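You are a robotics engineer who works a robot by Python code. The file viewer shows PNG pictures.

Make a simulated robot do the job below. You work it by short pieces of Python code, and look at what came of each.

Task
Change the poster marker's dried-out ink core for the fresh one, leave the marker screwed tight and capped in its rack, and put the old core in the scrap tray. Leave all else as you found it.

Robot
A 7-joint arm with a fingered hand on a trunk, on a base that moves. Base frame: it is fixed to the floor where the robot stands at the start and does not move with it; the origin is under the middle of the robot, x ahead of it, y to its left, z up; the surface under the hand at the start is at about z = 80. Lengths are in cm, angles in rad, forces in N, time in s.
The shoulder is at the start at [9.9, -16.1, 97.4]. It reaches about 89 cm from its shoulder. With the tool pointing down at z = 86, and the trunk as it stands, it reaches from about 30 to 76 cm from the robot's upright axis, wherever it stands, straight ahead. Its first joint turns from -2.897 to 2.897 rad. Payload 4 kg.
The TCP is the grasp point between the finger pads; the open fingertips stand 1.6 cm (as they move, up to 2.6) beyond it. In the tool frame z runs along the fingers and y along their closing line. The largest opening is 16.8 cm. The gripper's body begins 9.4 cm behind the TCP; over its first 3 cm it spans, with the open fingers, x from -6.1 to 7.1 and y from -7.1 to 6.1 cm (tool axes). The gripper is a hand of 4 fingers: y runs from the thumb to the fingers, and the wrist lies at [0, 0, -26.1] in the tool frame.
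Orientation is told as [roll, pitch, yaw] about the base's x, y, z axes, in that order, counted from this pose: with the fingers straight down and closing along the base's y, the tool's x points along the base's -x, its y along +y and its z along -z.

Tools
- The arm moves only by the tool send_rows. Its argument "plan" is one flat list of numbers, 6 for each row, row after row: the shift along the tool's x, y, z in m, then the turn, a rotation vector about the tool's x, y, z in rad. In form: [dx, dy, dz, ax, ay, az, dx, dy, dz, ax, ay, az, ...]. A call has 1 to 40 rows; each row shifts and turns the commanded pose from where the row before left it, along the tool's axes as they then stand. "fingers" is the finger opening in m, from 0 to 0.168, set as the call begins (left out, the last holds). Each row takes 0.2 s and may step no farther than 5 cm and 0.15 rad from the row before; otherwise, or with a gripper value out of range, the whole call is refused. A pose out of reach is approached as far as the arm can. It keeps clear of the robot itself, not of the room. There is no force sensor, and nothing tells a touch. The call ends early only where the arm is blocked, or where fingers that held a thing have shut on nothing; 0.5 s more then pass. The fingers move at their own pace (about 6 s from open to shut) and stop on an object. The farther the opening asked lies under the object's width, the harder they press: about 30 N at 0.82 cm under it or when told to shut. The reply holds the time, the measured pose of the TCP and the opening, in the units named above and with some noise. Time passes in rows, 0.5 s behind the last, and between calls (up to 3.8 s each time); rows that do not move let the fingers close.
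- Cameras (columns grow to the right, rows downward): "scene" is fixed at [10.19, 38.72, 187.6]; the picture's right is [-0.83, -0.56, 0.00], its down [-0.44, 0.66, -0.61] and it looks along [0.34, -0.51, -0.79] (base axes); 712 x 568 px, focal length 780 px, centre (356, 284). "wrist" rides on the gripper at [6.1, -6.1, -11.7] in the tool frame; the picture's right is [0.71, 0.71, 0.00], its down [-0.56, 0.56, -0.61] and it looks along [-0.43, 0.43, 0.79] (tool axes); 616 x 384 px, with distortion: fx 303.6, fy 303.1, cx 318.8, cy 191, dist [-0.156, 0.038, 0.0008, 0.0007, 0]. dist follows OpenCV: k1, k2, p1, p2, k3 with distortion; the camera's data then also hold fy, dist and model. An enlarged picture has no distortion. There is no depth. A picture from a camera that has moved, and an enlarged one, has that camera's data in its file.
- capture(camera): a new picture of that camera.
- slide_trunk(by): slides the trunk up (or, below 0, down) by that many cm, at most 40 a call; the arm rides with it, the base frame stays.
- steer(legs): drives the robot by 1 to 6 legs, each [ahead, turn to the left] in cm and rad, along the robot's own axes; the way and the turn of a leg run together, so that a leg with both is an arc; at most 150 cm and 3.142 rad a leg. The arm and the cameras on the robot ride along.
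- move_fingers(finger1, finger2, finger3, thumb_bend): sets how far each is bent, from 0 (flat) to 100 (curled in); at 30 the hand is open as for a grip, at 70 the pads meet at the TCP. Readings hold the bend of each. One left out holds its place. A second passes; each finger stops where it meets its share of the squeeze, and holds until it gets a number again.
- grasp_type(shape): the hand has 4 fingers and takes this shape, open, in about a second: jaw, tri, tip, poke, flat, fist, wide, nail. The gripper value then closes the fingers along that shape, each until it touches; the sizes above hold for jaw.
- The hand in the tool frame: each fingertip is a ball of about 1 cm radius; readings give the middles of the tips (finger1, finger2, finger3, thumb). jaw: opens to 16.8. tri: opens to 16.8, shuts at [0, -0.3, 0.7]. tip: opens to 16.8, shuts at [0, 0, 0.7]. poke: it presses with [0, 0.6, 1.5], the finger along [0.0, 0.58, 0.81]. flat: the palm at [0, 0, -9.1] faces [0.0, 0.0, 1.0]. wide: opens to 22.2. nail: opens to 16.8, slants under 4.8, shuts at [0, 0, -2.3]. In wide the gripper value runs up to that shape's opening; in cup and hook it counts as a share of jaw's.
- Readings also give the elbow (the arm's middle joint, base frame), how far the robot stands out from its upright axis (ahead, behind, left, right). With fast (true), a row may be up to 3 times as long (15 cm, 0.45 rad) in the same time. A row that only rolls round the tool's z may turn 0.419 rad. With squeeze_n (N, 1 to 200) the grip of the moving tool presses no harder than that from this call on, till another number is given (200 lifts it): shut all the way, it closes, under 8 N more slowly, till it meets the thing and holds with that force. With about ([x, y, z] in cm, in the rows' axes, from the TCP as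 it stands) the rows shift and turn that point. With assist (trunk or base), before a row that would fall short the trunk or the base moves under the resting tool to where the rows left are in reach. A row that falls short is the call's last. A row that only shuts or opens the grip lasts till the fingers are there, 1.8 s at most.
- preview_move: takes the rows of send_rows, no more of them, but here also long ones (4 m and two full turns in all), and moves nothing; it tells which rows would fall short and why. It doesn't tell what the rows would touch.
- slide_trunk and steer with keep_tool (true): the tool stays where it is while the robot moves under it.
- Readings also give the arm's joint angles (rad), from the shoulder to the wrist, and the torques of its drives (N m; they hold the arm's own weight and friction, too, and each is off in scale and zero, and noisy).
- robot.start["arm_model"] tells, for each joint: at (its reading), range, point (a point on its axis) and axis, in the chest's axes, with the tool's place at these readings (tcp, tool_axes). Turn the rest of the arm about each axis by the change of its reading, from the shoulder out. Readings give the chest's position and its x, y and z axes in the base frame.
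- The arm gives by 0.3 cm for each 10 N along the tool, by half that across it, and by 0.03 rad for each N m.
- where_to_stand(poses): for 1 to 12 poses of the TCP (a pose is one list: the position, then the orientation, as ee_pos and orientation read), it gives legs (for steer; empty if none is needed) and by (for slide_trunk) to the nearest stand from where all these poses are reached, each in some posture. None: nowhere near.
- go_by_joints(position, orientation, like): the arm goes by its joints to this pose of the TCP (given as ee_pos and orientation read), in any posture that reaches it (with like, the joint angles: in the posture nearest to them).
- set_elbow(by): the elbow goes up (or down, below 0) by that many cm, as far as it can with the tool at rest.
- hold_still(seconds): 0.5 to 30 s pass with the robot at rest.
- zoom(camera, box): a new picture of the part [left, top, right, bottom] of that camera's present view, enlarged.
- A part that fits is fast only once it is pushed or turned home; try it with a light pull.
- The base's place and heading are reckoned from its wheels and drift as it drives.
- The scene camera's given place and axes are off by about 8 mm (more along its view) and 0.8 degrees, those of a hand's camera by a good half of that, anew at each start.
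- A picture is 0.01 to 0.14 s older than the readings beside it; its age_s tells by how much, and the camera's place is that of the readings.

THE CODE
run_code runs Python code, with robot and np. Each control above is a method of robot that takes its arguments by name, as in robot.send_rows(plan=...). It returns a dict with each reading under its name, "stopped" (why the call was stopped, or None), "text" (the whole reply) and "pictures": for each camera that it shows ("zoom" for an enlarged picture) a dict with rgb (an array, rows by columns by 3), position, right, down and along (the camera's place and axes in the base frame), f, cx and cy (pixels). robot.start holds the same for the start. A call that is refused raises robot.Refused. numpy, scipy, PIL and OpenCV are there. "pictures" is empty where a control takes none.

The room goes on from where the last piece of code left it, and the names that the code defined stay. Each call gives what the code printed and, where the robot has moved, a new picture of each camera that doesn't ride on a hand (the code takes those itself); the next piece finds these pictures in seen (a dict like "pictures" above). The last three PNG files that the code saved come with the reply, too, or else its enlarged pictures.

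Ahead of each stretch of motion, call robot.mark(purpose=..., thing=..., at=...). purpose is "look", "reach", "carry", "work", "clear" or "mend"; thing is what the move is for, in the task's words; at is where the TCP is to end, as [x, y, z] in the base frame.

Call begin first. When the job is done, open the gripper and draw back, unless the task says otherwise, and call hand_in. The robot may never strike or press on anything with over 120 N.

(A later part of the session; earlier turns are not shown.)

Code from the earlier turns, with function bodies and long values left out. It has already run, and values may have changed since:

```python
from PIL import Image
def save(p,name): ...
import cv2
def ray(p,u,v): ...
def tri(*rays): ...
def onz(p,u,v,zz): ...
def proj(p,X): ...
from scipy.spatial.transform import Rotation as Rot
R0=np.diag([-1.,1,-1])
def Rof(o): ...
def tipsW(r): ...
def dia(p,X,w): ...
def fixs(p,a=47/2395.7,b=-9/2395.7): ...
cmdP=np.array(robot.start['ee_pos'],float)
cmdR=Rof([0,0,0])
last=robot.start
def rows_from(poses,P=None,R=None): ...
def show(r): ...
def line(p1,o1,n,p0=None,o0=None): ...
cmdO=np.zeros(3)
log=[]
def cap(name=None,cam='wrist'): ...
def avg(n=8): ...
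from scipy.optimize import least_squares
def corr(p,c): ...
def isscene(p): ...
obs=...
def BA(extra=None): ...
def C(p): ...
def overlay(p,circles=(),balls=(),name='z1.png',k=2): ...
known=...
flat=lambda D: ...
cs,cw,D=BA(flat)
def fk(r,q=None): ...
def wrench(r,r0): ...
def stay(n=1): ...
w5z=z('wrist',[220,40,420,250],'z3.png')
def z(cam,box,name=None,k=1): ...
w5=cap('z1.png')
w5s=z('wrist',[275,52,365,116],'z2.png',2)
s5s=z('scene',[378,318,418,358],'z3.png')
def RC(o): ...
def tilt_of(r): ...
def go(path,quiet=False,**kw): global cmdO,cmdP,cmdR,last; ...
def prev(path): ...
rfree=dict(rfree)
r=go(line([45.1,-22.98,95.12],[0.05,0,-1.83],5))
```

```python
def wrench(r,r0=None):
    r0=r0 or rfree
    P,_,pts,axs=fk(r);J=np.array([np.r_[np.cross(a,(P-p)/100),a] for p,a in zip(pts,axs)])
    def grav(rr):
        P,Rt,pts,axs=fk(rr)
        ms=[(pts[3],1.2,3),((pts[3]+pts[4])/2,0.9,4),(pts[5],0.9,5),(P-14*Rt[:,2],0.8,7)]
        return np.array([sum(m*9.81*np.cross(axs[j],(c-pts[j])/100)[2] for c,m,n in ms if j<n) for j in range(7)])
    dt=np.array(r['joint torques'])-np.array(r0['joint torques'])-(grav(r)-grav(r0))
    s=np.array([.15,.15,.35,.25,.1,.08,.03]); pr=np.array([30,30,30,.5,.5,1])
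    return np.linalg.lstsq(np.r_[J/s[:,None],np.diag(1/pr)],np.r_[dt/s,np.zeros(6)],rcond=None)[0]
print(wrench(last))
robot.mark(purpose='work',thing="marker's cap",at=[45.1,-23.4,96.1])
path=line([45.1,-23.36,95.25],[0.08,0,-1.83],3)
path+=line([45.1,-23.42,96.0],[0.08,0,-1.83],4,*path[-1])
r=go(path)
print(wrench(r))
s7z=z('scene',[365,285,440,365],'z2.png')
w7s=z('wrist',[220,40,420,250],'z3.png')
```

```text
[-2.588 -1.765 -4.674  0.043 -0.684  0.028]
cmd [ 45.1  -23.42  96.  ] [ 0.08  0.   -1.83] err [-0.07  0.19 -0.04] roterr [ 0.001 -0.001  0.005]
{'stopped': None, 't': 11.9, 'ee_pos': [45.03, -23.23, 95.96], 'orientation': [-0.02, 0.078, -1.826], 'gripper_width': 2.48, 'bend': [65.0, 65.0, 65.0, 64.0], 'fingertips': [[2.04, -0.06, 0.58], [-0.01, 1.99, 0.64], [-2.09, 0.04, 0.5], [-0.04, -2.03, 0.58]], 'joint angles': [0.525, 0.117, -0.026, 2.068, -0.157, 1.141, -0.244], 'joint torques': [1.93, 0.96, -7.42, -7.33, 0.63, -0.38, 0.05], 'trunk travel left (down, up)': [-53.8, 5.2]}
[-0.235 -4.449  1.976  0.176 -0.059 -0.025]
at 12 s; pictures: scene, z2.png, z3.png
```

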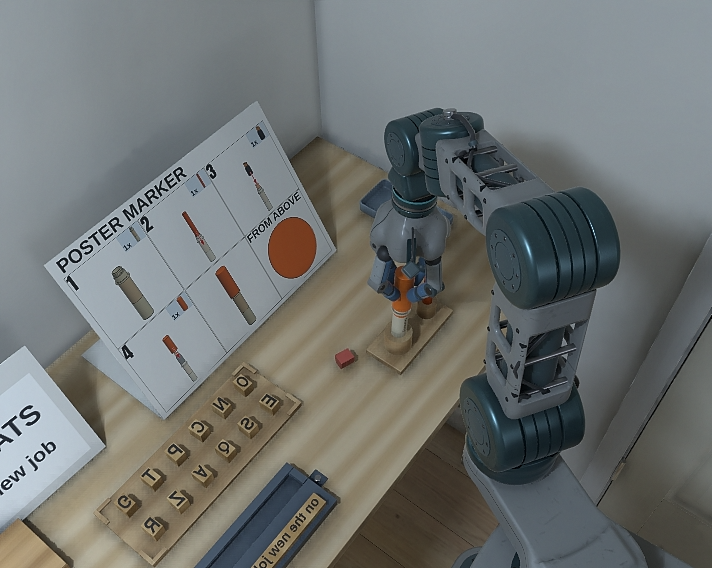

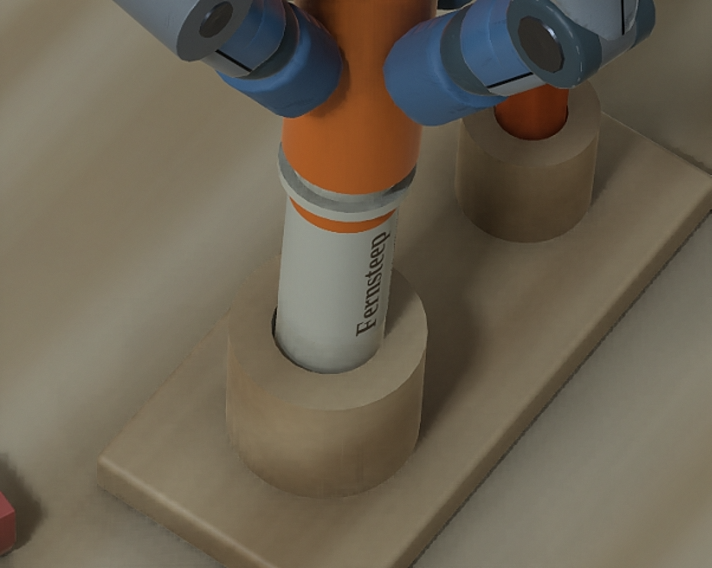

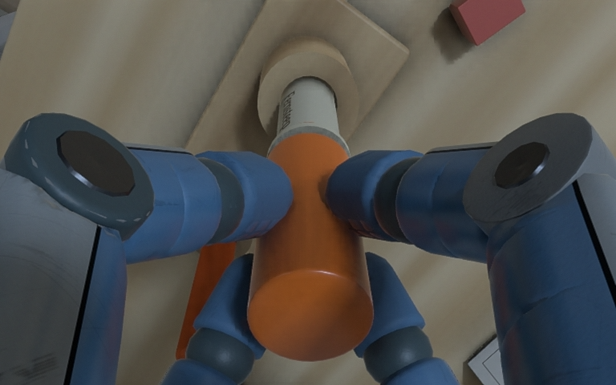

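```python
robot.mark(purpose='work',thing="marker's cap",at=[45.1,-22.7,98.3])
path=line([45.1,-23.36,97.0],[0.068,0,-1.83],3)
path+=line([45.1,-22.7,98.3],[0.02,0,-1.83],3,*path[-1])
r=go(path)
print(wrench(r))
s8z=z('scene',[365,285,440,365],'z2.png')
w8s=z('wrist',[220,40,420,250],'z3.png')
```

```text
cmd [ 45.1 -22.7  98.3] [ 0.02  0.   -1.83] err [ 0.07  0.03 -0.06] roterr [-0.002  0.001  0.   ]
{'stopped': None, 't': 13.6, 'ee_pos': [45.17, -22.67, 98.24], 'orientation': [-0.006, 0.017, -1.83], 'gripper_width': 2.49, 'bend': [65.0, 65.0, 65.0, 64.0], 'fingertips': [[2.04, -0.06, 0.58], [-0.01, 1.99, 0.64], [-2.09, 0.04, 0.5], [-0.04, -2.03, 0.58]], 'joint angles': [0.487, 0.08, -0.094, 2.053, -0.04, 1.194, -0.272], 'joint torques': [0.13, -0.39, -6.18, -6.48, 0.18, 0.13, -0.01], 'trunk travel left (down, up)': [-53.8, 5.2]}
[ 0.65  -0.409  0.952 -0.095  0.372  0.046]
at 14 s; pictures: scene, z2.png, z3.png
```

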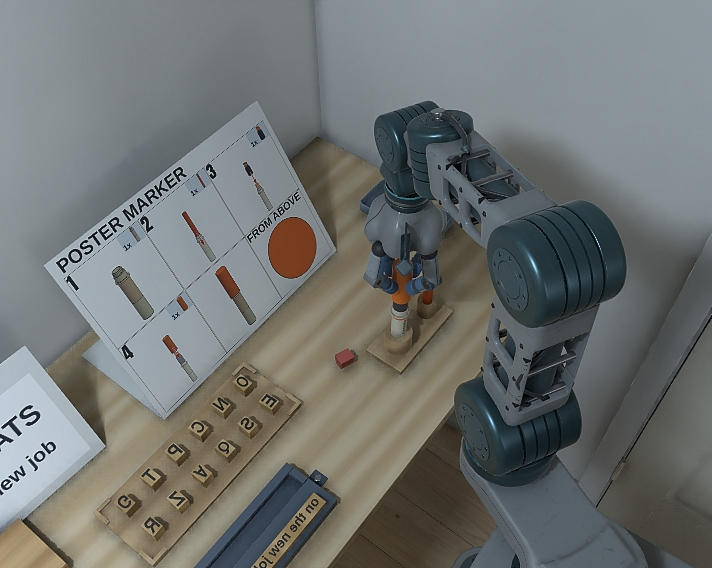

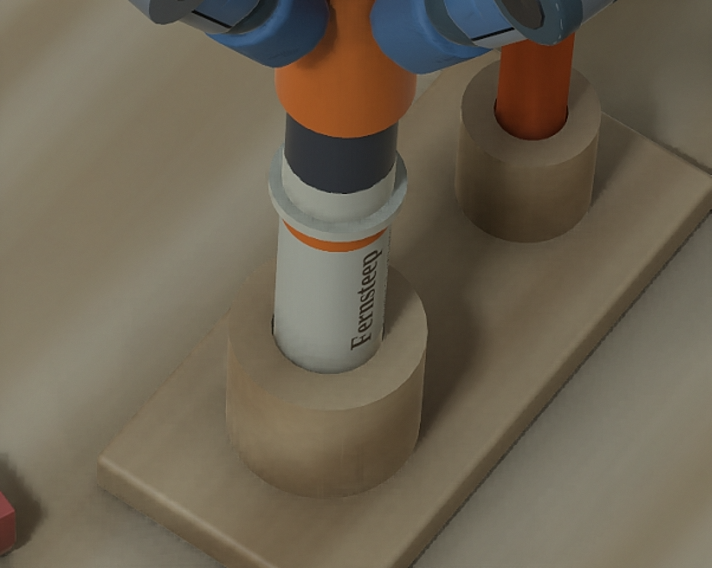

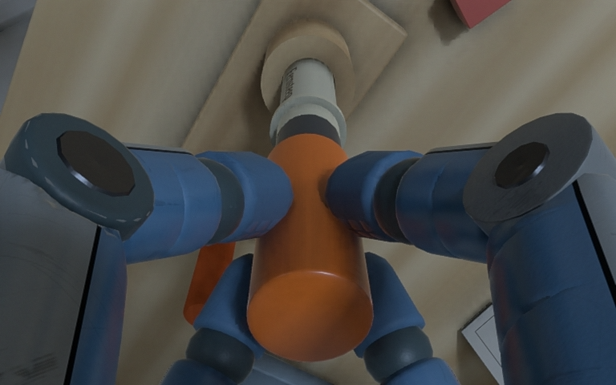

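```python
from scipy.interpolate import PchipInterpolator
def spline(way,vmax=2.2,wmax=0.14,ease=True):
    P=np.array([np.r_[cmdP,cmdO]]+[np.r_[p,o] for p,o in way])
    d=np.maximum(np.linalg.norm(np.diff(P[:,:3],axis=0),axis=1)/vmax,np.linalg.norm(np.diff(P[:,3:],axis=0),axis=1)/wmax)
    s=np.r_[0,np.cumsum(d)]; f=PchipInterpolator(s,P)
    t=np.linspace(0,s[-1],800);Q=f(t)
    dd=np.maximum(np.linalg.norm(np.diff(Q[:,:3],axis=0),axis=1)/vmax,np.linalg.norm(np.diff(Q[:,3:],axis=0),axis=1)/wmax)
    c=np.cumsum(dd)
    if ease: dd=dd/np.clip(np.minimum(0.45+0.5*c,0.3+0.45*(c[-1]-c)),0,1)
    S=np.r_[0,np.cumsum(dd)];n=int(np.ceil(S[-1]))
    return [(q[:3],q[3:]) for q in f(np.interp(np.linspace(0,S[-1],n+1)[1:],S,t))]
robot.mark(purpose='carry',thing="marker's cap",at=[56,-25,85])
path=spline([([45.1,-22.4,102.6],[0,0,-1.83]),([46,-22.6,104],[0,0,-1.9]),([53,-24.4,100],[0,0,-2.4]),([56,-25,92],[0,0,-2.9]),([56,-25,85.7],[0,0,-3.0])])
print(len(path))
r=go(path); rfree2=r
s9z=z('scene',[330,260,440,365],'z2.png',2)
w9=cap('z3.png')
```

```text
16
cmd [ 56.  -25.   85.7] [ 0.  0. -3.] err [ 0.18 -0.14 -0.08] roterr [-0.002  0.001  0.   ]
{'stopped': None, 't': 17.3, 'ee_pos': [56.18, -25.14, 85.62], 'orientation': [0.002, -0.001, -3.0], 'gripper_width': 2.4, 'bend': [65.0, 65.0, 65.0, 64.0], 'fingertips': [[2.04, -0.06, 0.58], [-0.01, 1.99, 0.64], [-2.09, 0.04, 0.5], [-0.04, -2.03, 0.58]], 'joint angles': [0.262, 0.281, 0.483, 1.761, 0.007, 0.899, 0.883], 'joint torques': [0.09, -0.28, -12.72, -5.21, 0.06, -0.06, -0.01], 'trunk travel left (down, up)': [-53.8, 5.2]}
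at 17 s; pictures: scene, z2.png, z3.png
```

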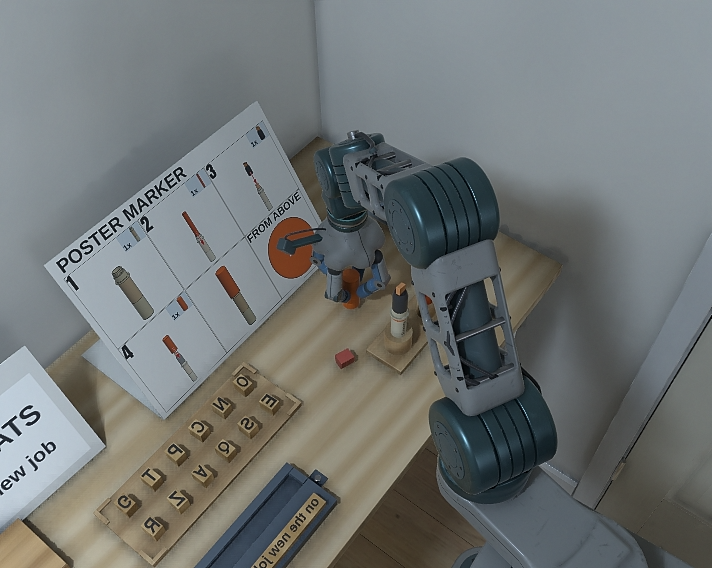

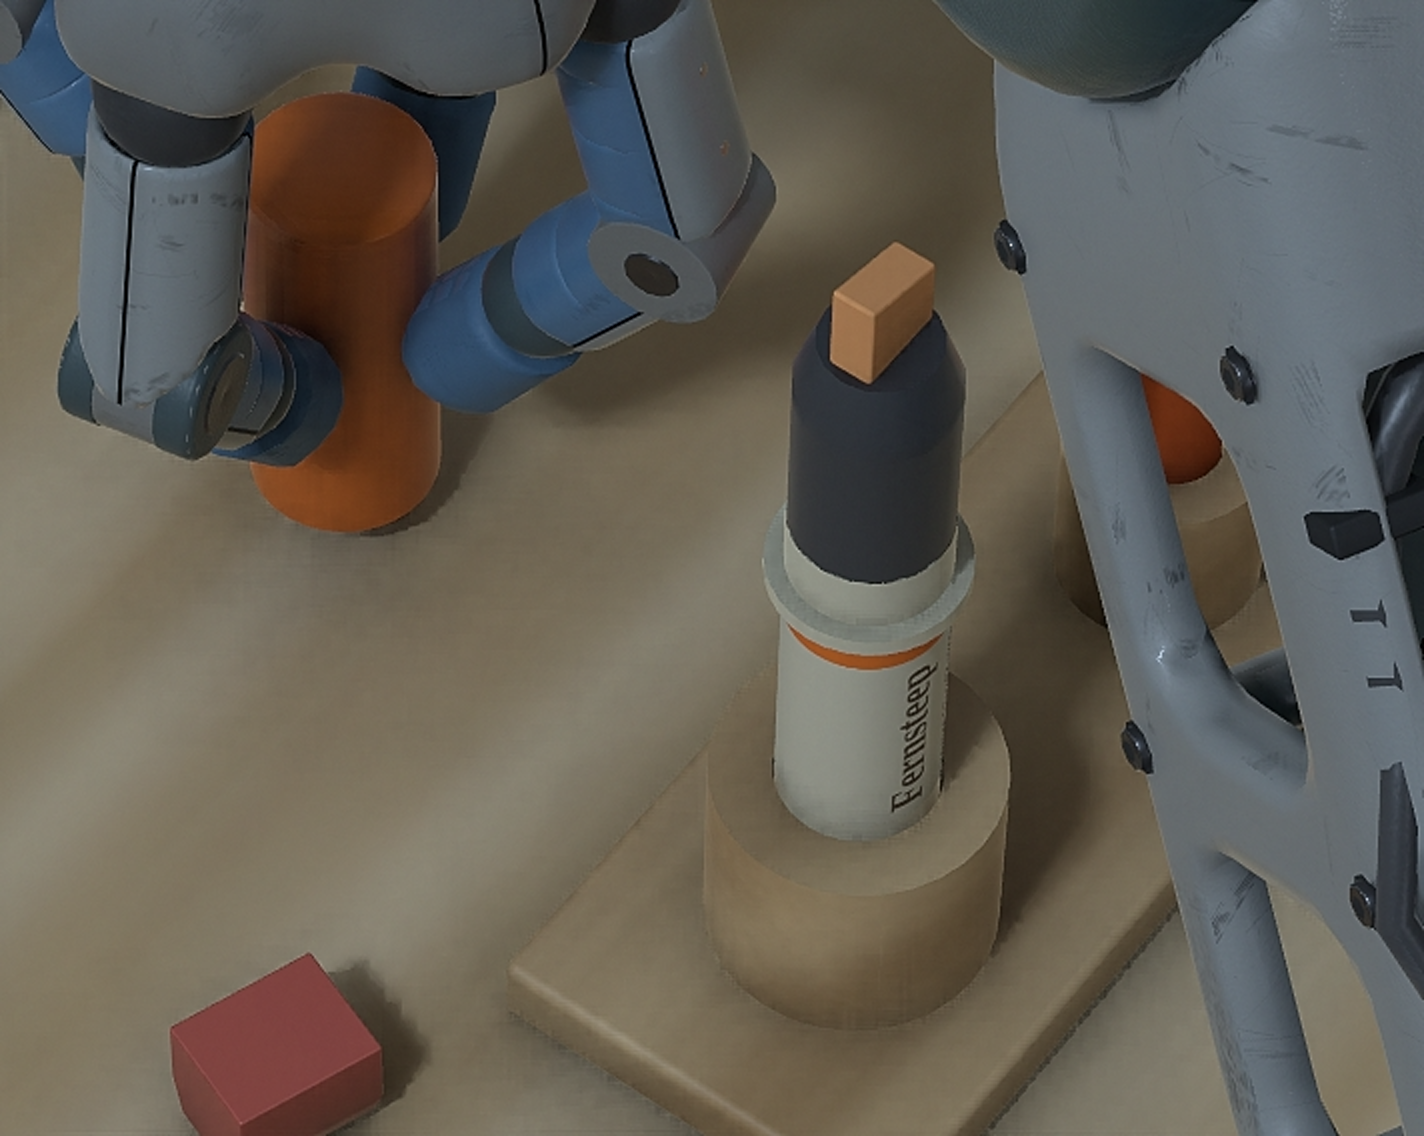

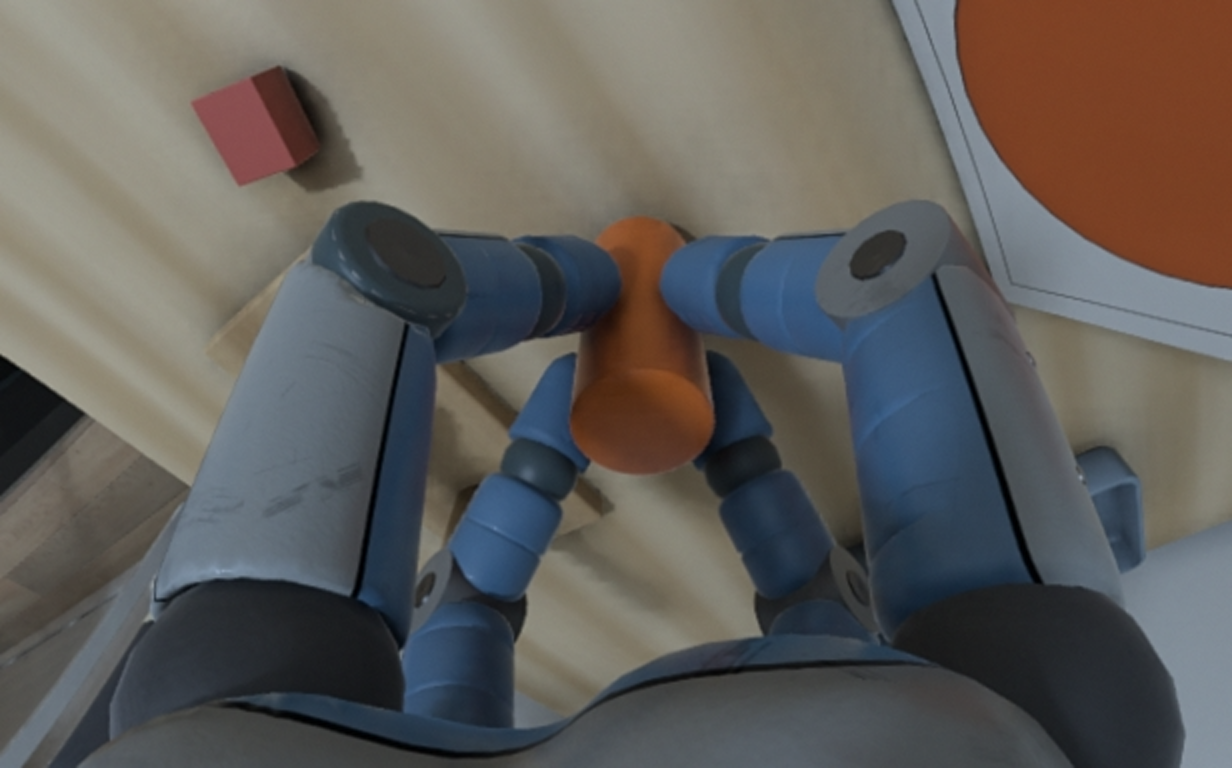

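```python
r=go(line([56,-25,85.05],[0,0,-3.0],3))
print(wrench(r,rfree2))
s10z=z('scene',[330,260,440,365],'z2.png',1)
def zaxis(p,u,v,x,y,rr=0):
    # height at which the ray meets the near side (radius rr) of the upright axis at x,y
    o,d=ray(C(p),u,v); h=np.linalg.norm(d[:2]); e=d[:2]/h; w=np.array([x,y])-o[:2]
    return round(o[2]+d[2]/h*(w@e-rr),2), round(float(w[0]*e[1]-w[1]*e[0]),2)
M=(45.05,-22.33)
for n,u,v,rr in [('nibtop',884,279,0),('cone start',877,460,1.25),('nib bottom',870,584,1.27),('flange top',868,643,1.52),('socket top',858,896,2.25),('socket bot',850,1028,2.25)]:
    print(n,zaxis(s9z,u/2,v/2,*M,rr))
```

```text
cmd [ 56.   -25.    85.05] [ 0.  0. -3.] err [ 0.13 -0.04  0.  ] roterr [-0.002  0.001  0.   ]
{'stopped': None, 't': 18.4, 'ee_pos': [56.13, -25.04, 85.05], 'orientation': [0.002, -0.001, -3.0], 'gripper_width': 2.42, 'bend': [65.0, 65.0, 65.0, 64.0], 'fingertips': [[2.04, -0.06, 0.58], [-0.01, 1.99, 0.64], [-2.09, 0.04, 0.5], [-0.04, -2.03, 0.58]], 'joint angles': [0.26, 0.283, 0.494, 1.773, 0.005, 0.876, 0.881], 'joint torques': [-0.23, -0.29, -12.73, -5.14, 0.08, -0.03, 0.04], 'trunk travel left (down, up)': [-53.8, 5.2]}
[-0.042  0.569  0.143 -0.145  0.021 -0.051]
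nibtop (np.float64(96.34), 0.01)
cone start (np.float64(93.93), -0.05)
nib bottom (np.float64(91.05), -0.06)
flange top (np.float64(89.98), -0.08)
socket top (np.float64(84.68), -0.17)
socket bot (np.float64(81.13), -0.18)
at 18 s; pictures: scene, z2.png
```

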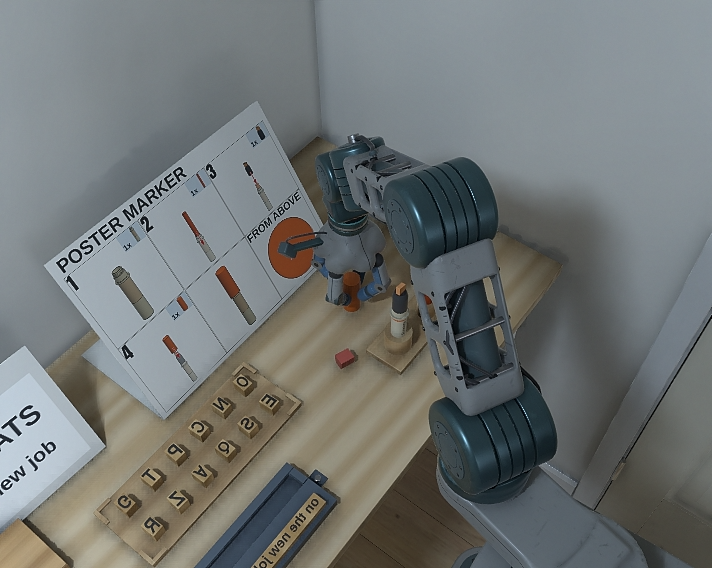

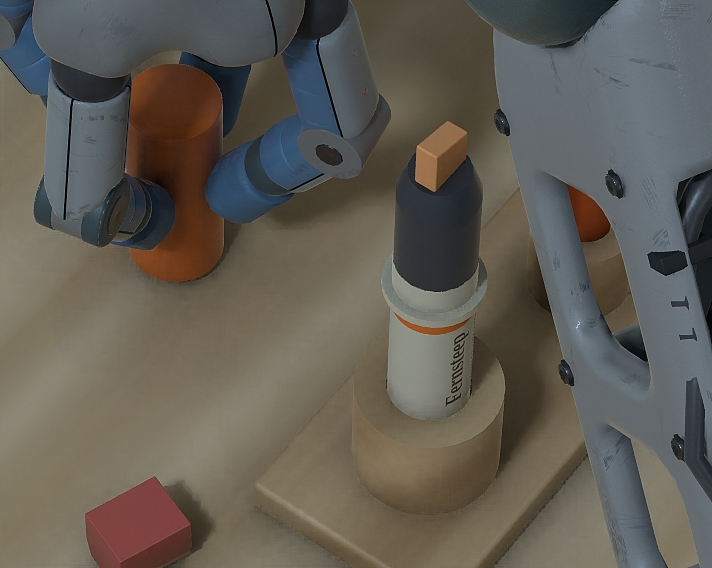

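```python
r=go(line([56,-25,84.8],[0,0,-3.0],1))
print(wrench(r,rfree2))
s10z=z('scene',[330,260,440,365],'z2.png',1)
```

```text
cmd [ 56.  -25.   84.8] [ 0.  0. -3.] err [ 0.08 -0.02 -0.08] roterr [-0.002  0.001  0.   ]
{'stopped': None, 't': 19.1, 'ee_pos': [56.08, -25.02, 84.72], 'orientation': [0.002, -0.001, -3.0], 'gripper_width': 2.42, 'bend': [65.0, 65.0, 65.0, 64.0], 'fingertips': [[2.04, -0.06, 0.58], [-0.01, 1.99, 0.64], [-2.09, 0.04, 0.5], [-0.04, -2.03, 0.58]], 'joint angles': [0.26, 0.283, 0.499, 1.775, 0.005, 0.869, 0.881], 'joint torques': [0.0, -0.3, -12.79, -5.28, 0.08, -0.02, 0.01], 'trunk travel left (down, up)': [-53.8, 5.2]}
[ 0.351 -0.005  0.381 -0.001  0.133 -0.021]
at 19 s; pictures: scene, z2.png
```

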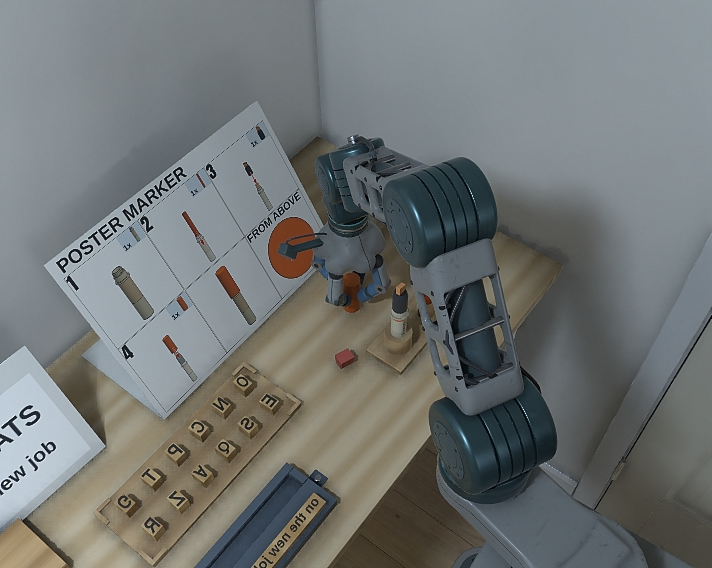

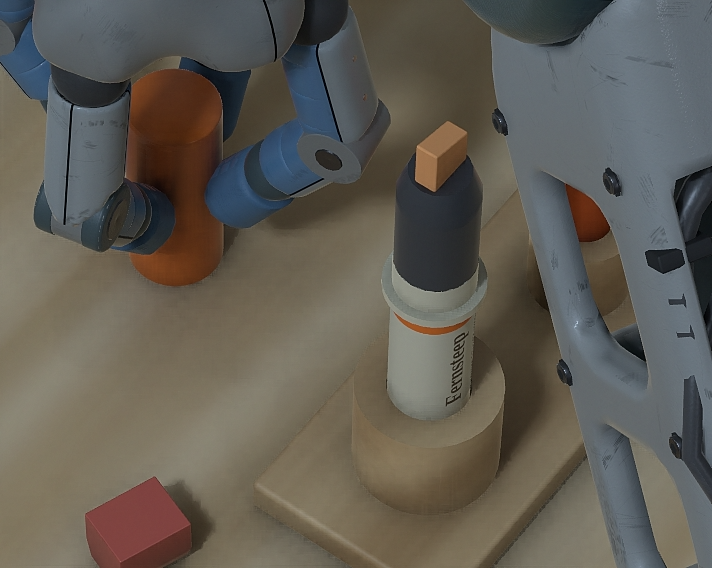

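```python
r=go(line([56,-25,84.55],[0,0,-3.0],1))
print(wrench(r,rfree2))
w10z=z('wrist',[230,90,410,250],'z1.png')
```

```text
cmd [ 56.   -25.    84.55] [ 0.  0. -3.] err [ 0.14 -0.08  0.18] roterr [-0.004  0.     0.   ]
{'stopped': None, 't': 19.8, 'ee_pos': [56.14, -25.08, 84.73], 'orientation': [0.004, -0.001, -3.0], 'gripper_width': 2.44, 'bend': [65.0, 65.0, 65.0, 64.0], 'fingertips': [[2.04, -0.06, 0.58], [-0.01, 1.99, 0.64], [-2.09, 0.04, 0.5], [-0.04, -2.03, 0.58]], 'joint angles': [0.26, 0.283, 0.501, 1.775, 0.007, 0.866, 0.881], 'joint torques': [0.14, -0.24, -10.94, -4.45, 0.22, -0.15, 0.02], 'trunk travel left (down, up)': [-53.8, 5.2]}
[ 1.078 -0.628 -4.367 -0.059  0.302 -0.032]
at 20 s; pictures: scene, z1.png
```

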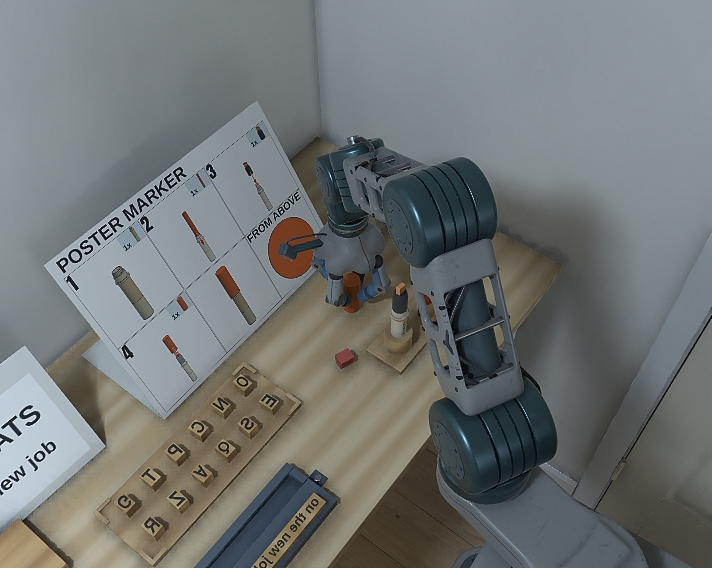

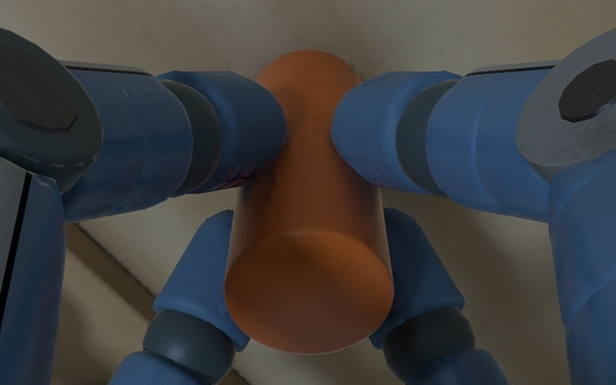

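```python
capP=np.array([56.11,-25.05,84.72])
robot.mark(purpose='clear',thing="marker's cap",at=[56,-25,91])
r=go(stay(1),fingers=0.042,quiet=True)
w11z=z('wrist',[230,90,410,250],'z1.png')
robot.mark(purpose='reach',thing="marker's nib section",at=[45.15,-22.33,93.2])
path=spline([([56,-25,90],[0,0,-3.05]),([54.5,-24.7,98],[0,0,-3.7]),([49,-23.2,101],[0,0,-4.4]),([45.15,-22.36,99.5],[0,0,-4.9])])
r=go(path)
w12z=z('wrist',[230,10,410,190],'z2.png',2)
s12z=z('scene',[330,250,450,365],'z3.png',2)
```

```text
cmd [ 45.15 -22.36  99.5 ] [ 0.   0.  -4.9] err [ 0.05 -0.1   0.06] roterr [-0.003  0.003  0.001]
{'stopped': None, 't': 24.9, 'ee_pos': [45.2, -22.46, 99.56], 'orientation': [0.002, 0.003, 1.384], 'gripper_width': 4.27, 'bend': [60.0, 60.0, 60.0, 60.0], 'fingertips': [[3.11, -0.04, 0.73], [-0.05, 3.14, 0.66], [-3.11, -0.03, 0.69], [0.0, -3.09, 0.68]], 'joint angles': [0.024, 0.738, -0.009, 1.915, 0.012, 1.236, 2.553], 'joint torques': [0.01, -0.69, -7.45, -6.49, 0.19, 0.01, -0.01], 'trunk travel left (down, up)': [-53.8, 5.2]}
at 25 s; pictures: scene, z1.png, z2.png, z3.png
```

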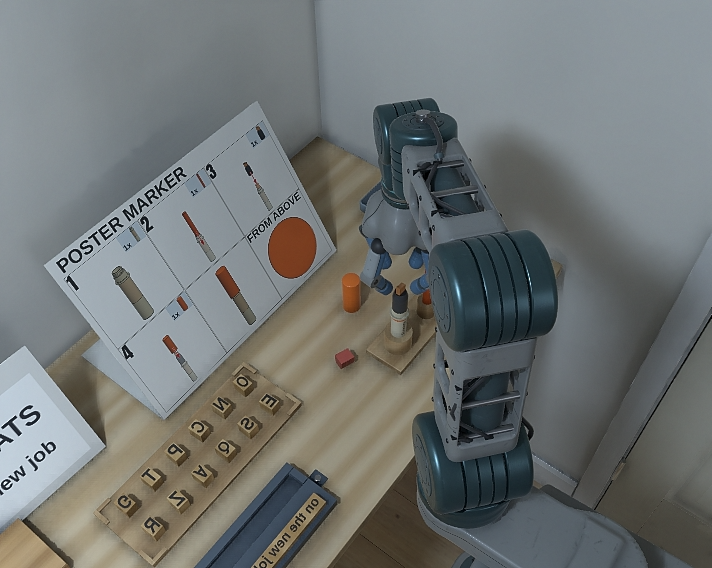

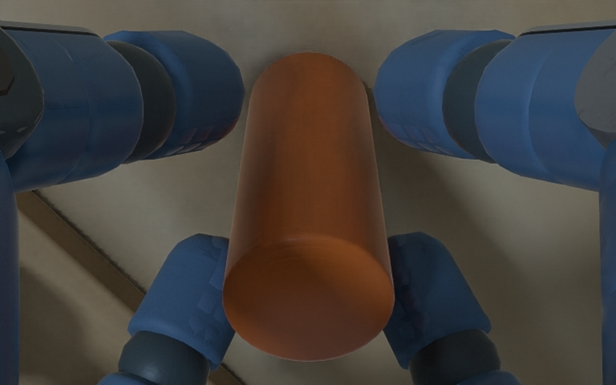

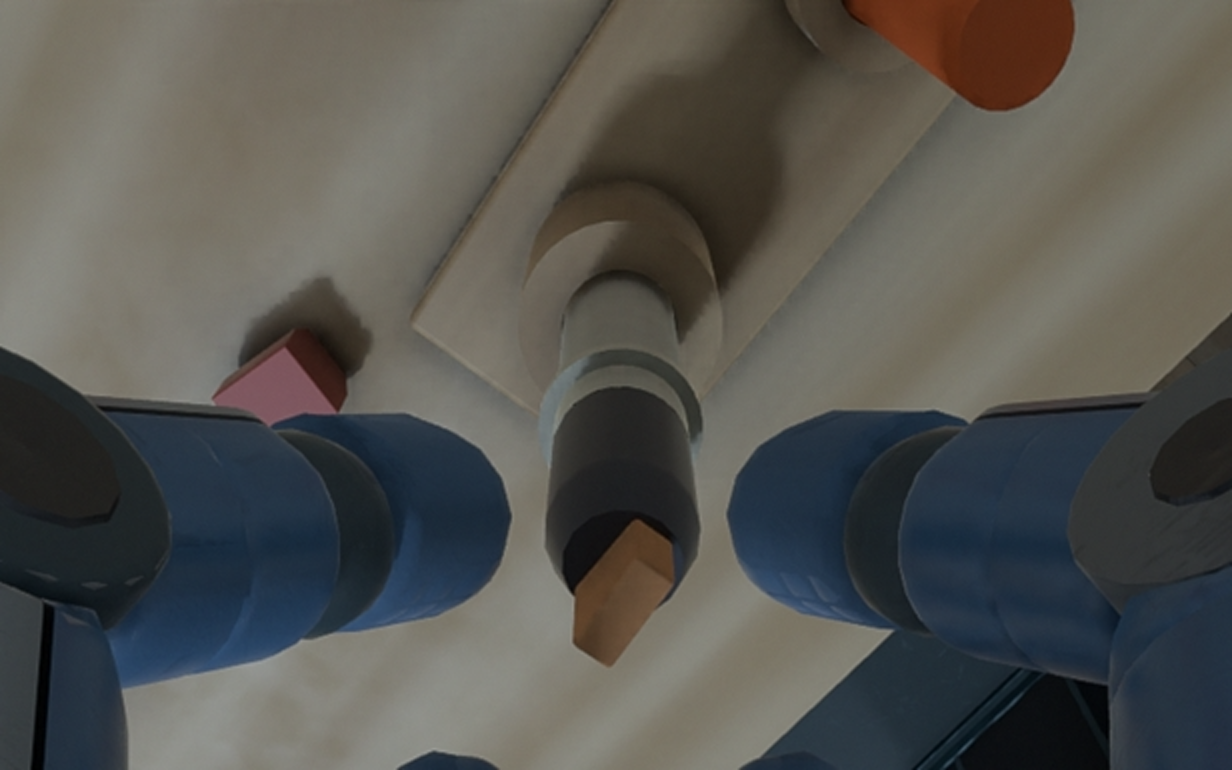

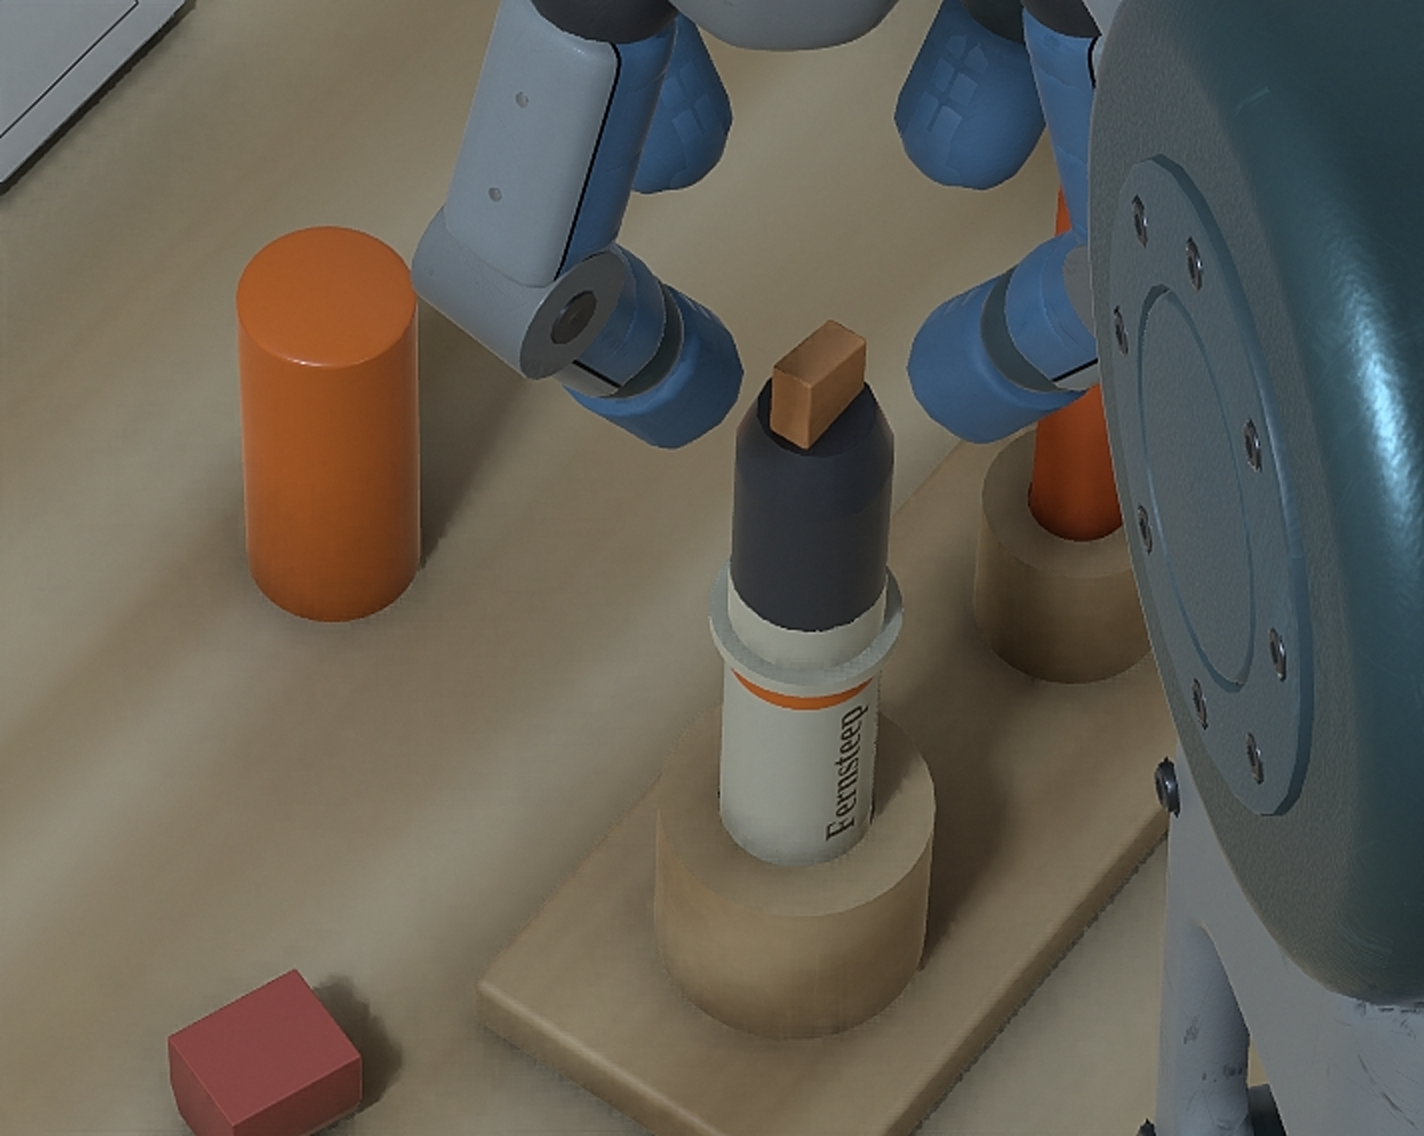

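```python
w12s=z('wrist',[275,42,365,106],'z1.png',2)
w12c=z('wrist',[340,0,460,70],'z2.png',2)
w12=cap('z3.png')
```

```text
at 25 s; pictures: z1.png, z2.png, z3.png
```

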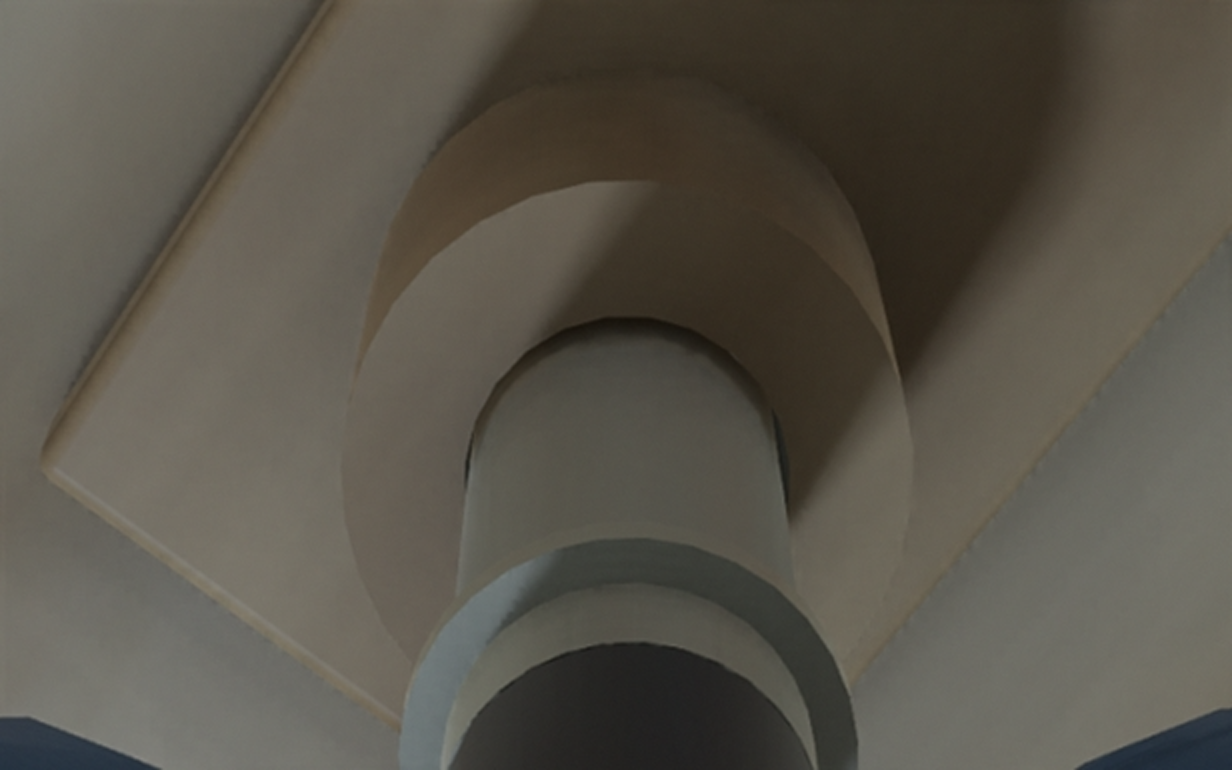

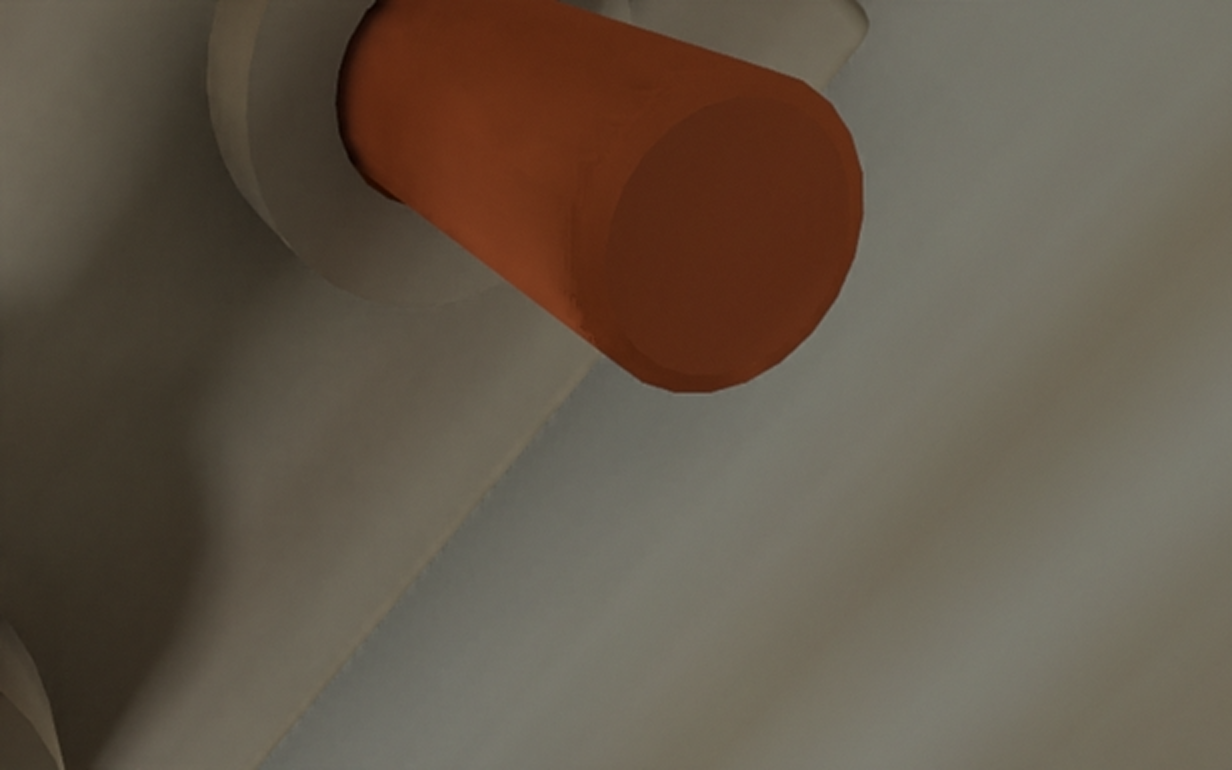

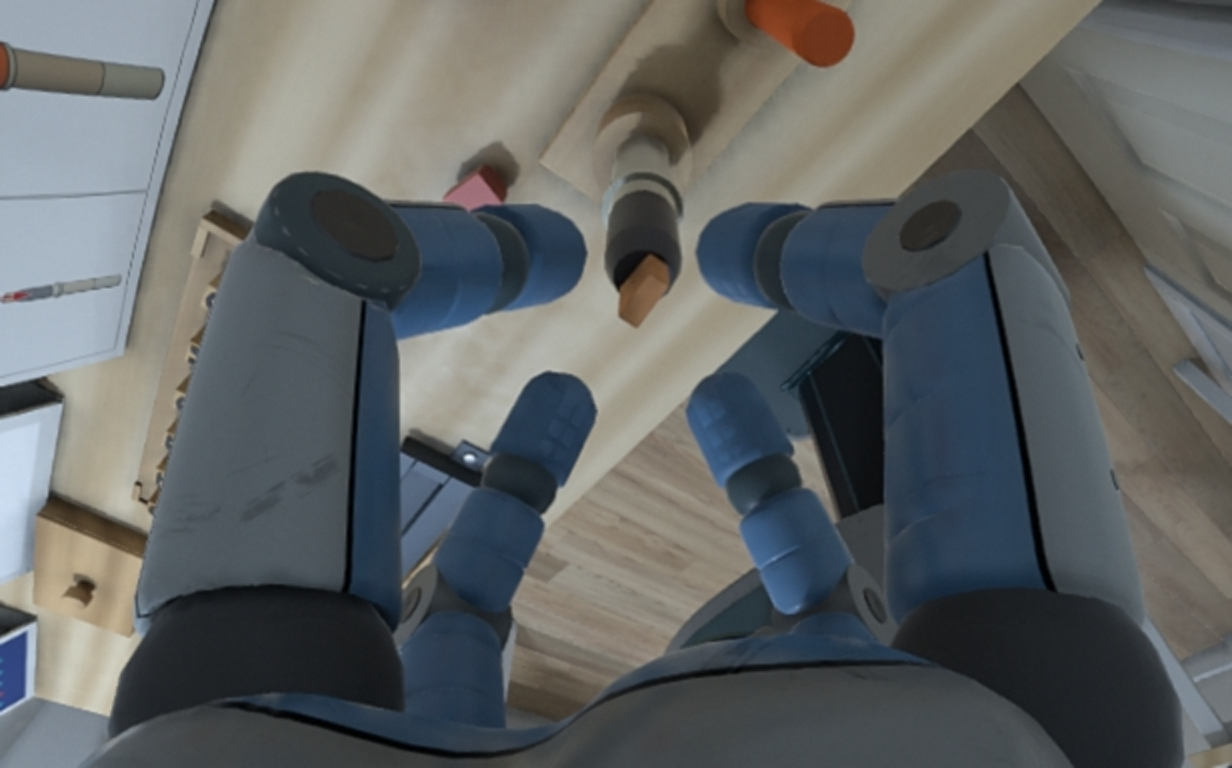

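```python
H=lambda L:[(u/2,v/2) for u,v in L]
obs['coretop'].append((w12c,729/2,236/2)); obs['c0']+=[(w12s,47/2,466/2),(w5z,414,44),(s9z,511/2,969/2)]
obs['c1'].append((w5,627/2,28/2)); obs['c2'].append((w12c,866/2,24/2))
obs['red2']+=[(w12z,285/2,346/2),(s9z,310/2,954/2),(w9,297/2,165/2),(w5,832/2,120/2)]
obs['red1']+=[(w12z,213/2,400/2),(s9z,171/2,1029/2),(w9,251/2,78/2),(w5,885/2,87/2)]
obs['red3']+=[(s9z,381/2,1050/2),(w9,240/2,186/2)]; obs['red4']+=[(s9z,241/2,1126/2),(w9,192/2,102/2)]
circ=[(w5s,'so',H([(293,490),(296,425),(312,362),(341,302),(383,250),(435,205),(495,174),(560,153),(629,148),(697,155),(762,177),(820,211),(870,257),(909,309),(934,370),(302,555),(323,616)])),
(w5s,'si',H([(461,393),(493,351),(536,321),(586,304),(638,302),(689,315),(735,341),(772,378),(797,424),(808,475),(805,522)])),
(w12s,'so',H([(344,470),(360,365),(400,296),(440,250),(530,198),(590,183),(650,182),(850,292),(890,355),(912,440),(908,530),(358,570)])),
(w12s,'si',H([(466,470),(474,425),(497,383),(530,349),(570,326),(613,317),(660,319),(705,335),(742,363),(770,402),(786,446),(790,492)])),
(s5s,'so',[(563,192),(552,140),(524,93),(367,352),(300,341),(224,296),(480,318),(540,262),(165,195)]),
(s5s,'si',[(251,187),(258,220),(300,263),(365,280),(430,262),(470,218)])]
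def shot(p): return tuple(np.round(p['position'],2))
def BA2():
    names=list(obs)
    shots=sorted({shot(p) for n in names for p,u,v in obs[n] if not isscene(p)}|{shot(p) for p,_,_ in circ if not isscene(p)})
    X0=np.concatenate([tri(*[ray(C(p),u,v) for p,u,v in obs[n]])[0] for n in names]); ns=len(shots)
    def res(x):
        cs,cw,S=x[:6],x[6:12],x[12:17];E=x[17:17+6*ns].reshape(-1,6);X=x[17+6*ns:].reshape(-1,3);o=[]
        o+=list(cs/[.8,.8,1.2,.014,.014,.014])+list(cw/[.4,.4,.5,.008,.008,.008])+list((E/[.06,.06,.06,.0015,.0015,.0015]).ravel())
        Q=lambda p: corr(p,cs if isscene(p) else cw+E[shots.index(shot(p))])
        for n,P in zip(names,X):
            for p,u,v in obs[n]:
                q=Q(p); d=(P-q['position'])@q['along']
                o+=list((proj(q,P)[0]-[u,v])*d/p['f']/np.hypot(0.06,1.2*d/p['f']))
        for p,u,v,P,s in known:
            q=corr(p,cs if isscene(p) else cw); d=(P-q['position'])@q['along']
            o+=list((proj(q,P)[0]-[u,v])*d/p['f']/s/1.5)
        for p,k,L in circ:
            q=Q(p)
            for u,v in L: o.append((np.linalg.norm(onz(q,u,v,S[2])[:2]-S[:2])-(S[3] if k=='so' else S[4]))/0.04)
        DD=dict(zip(names,X)); o+=flat(DD)
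        return np.array(o)
    s=least_squares(res,np.r_[cs,cw,45.1,-22.3,84.6,2.25,1.28,np.zeros(6*ns),X0],loss='soft_l1',x_scale='jac',max_nfev=40)
    sd=np.sqrt(np.diag(np.linalg.inv(s.jac.T@s.jac)))
    print('cost',s.cost,len(s.fun),'cs',s.x[:6],'cw',s.x[6:12],'S',s.x[12:17],'\nsd',sd[:17]); print(s.x[17:17+6*ns].reshape(-1,6))
    D=dict(zip(names,s.x[17+6*ns:].reshape(-1,3)))
    for n in D: print(n,D[n])
    return s.x[:6],s.x[6:12],s.x[12:17],D
cs,cw,S,D=BA2()
print('cap top held',onz(C(w10z),309,291,86.98),onz(C(w11z),308.5,298,86.98),onz(C(s12z),327/2,296/2,86.98))
```

```text
cost 20.19740989952632 224 cs [-0.393 -0.456  1.455 -0.007 -0.011  0.002] cw [-0.     0.221  0.387 -0.002 -0.005  0.002] S [ 45.002 -22.301  84.757   2.203   1.256] 
sd [0.488 0.516 0.532 0.004 0.004 0.004 0.088 0.091 0.143 0.004 0.003 0.004 0.046 0.047 0.145 0.014 0.012]
[[-0.013  0.031 -0.001 -0.001 -0.    -0.   ]
 [-0.055 -0.057 -0.005  0.001 -0.001 -0.   ]
 [ 0.015  0.042  0.003 -0.     0.     0.   ]
 [-0.021 -0.034  0.003  0.001  0.     0.   ]
 [-0.016 -0.004 -0.011  0.    -0.    -0.   ]]
captop [ 45.032 -22.31   97.236]
coretop [ 44.51  -30.302  93.318]
c1 [ 41.901 -18.159  80.911]
c0 [ 48.622 -18.596  80.941]
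c2 [ 40.83  -33.093  80.9  ]
c3 [ 47.654 -33.493  80.972]
sheet [ 64.672 -33.295  80.418]
red1 [ 51.87  -14.521  81.917]
red2 [ 50.923 -16.734  81.857]
red3 [ 49.073 -15.948  81.845]
red4 [ 50.087 -13.783  81.843]
cap top held [ 55.942 -25.183  86.98 ] [ 56.076 -25.079  86.98 ] [ 55.93  -25.146  86.98 ]
at 25 s; pictures: none, as the robot has not moved
```

```python
robot.mark(purpose='reach',thing="marker's nib section",at=[45.0,-22.3,93.1])
r=go(spline([([45.0,-22.33,93.15],[0,0,-4.9])]),fingers=0.036); rfree=r
w13z=z('wrist',[230,90,410,250],'z1.png')
r=go(stay(1),fingers=0.0,squeeze_n=30)
robot.mark(purpose='work',thing="marker's nib section",at=[45.0,-22.9,93.0])
path=line([45.0,-22.5,92.95],[0.02,0,-4.9],1); path+=line([45.0,-22.92,92.95],[0.042,0,-4.9],2,*path[-1])
r=go(path); print(wrench(r))
w14z=z('wrist',[230,90,410,250],'z2.png')
s14z=z('scene',[365,285,440,365],'z3.png')
```

```text
cmd [ 45.   -22.33  93.15] [ 0.   0.  -4.9] err [-0.04 -0.22 -0.12] roterr [-0.003  0.005  0.006]
{'stopped': None, 't': 26.3, 'ee_pos': [44.96, -22.55, 93.03], 'orientation': [0.004, 0.004, 1.389], 'gripper_width': 3.55, 'bend': [62.0, 62.0, 61.0, 61.0], 'fingertips': [[2.75, 0.01, 0.71], [-0.04, 2.6, 0.73], [-2.76, 0.03, 0.69], [0.07, -2.67, 0.72]], 'joint angles': [0.012, 0.766, 0.07, 2.061, 0.007, 1.011, 2.541], 'joint torques': [-0.17, -0.31, -7.76, -5.76, 0.06, -0.15, 0.08], 'trunk travel left (down, up)': [-53.8, 5.2]}
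cmd [ 45.   -22.33  93.15] [ 0.   0.  -4.9] err [ 0.01 -0.2  -0.17] roterr [-0.003  0.005  0.004]
{'stopped': None, 't': 27.6, 'ee_pos': [45.01, -22.53, 92.98], 'orientation': [0.004, 0.004, 1.387], 'gripper_width': 1.99, 'bend': [67.0, 66.0, 66.0, 65.0], 'fingertips': [[1.71, 0.03, 0.55], [-0.01, 1.8, 0.59], [-1.86, -0.05, 0.54], [-0.02, -1.7, 0.58]], 'joint angles': [0.012, 0.766, 0.073, 2.059, 0.009, 1.011, 2.541], 'joint torques': [0.17, -0.39, -8.09, -6.27, 0.14, -0.08, 0.03], 'trunk travel left (down, up)': [-53.8, 5.2]}
cmd [ 45.   -22.92  92.95] [ 0.042  0.    -4.9  ] err [ 0.07  0.13 -0.05] roterr [-0.003  0.001  0.004]
{'stopped': None, 't': 28.8, 'ee_pos': [45.07, -22.79, 92.9], 'orientation': [0.008, -0.038, 1.387], 'gripper_width': 2.0, 'bend': [67.0, 66.0, 66.0, 65.0], 'fingertips': [[1.71, 0.03, 0.55], [-0.01, 1.8, 0.59], [-1.86, -0.05, 0.54], [0.02, -1.66, 0.45]], 'joint angles': [0.042, 0.773, 0.099, 2.033, -0.051, 1.038, 2.555], 'joint torques': [2.24, 0.3, -8.56, -7.22, 0.6, -0.86, -0.02], 'trunk travel left (down, up)': [-53.8, 5.2]}
[ 1.57  -6.631  0.74   0.602  0.448  0.121]
at 29 s; pictures: scene, z1.png, z2.png, z3.png
```

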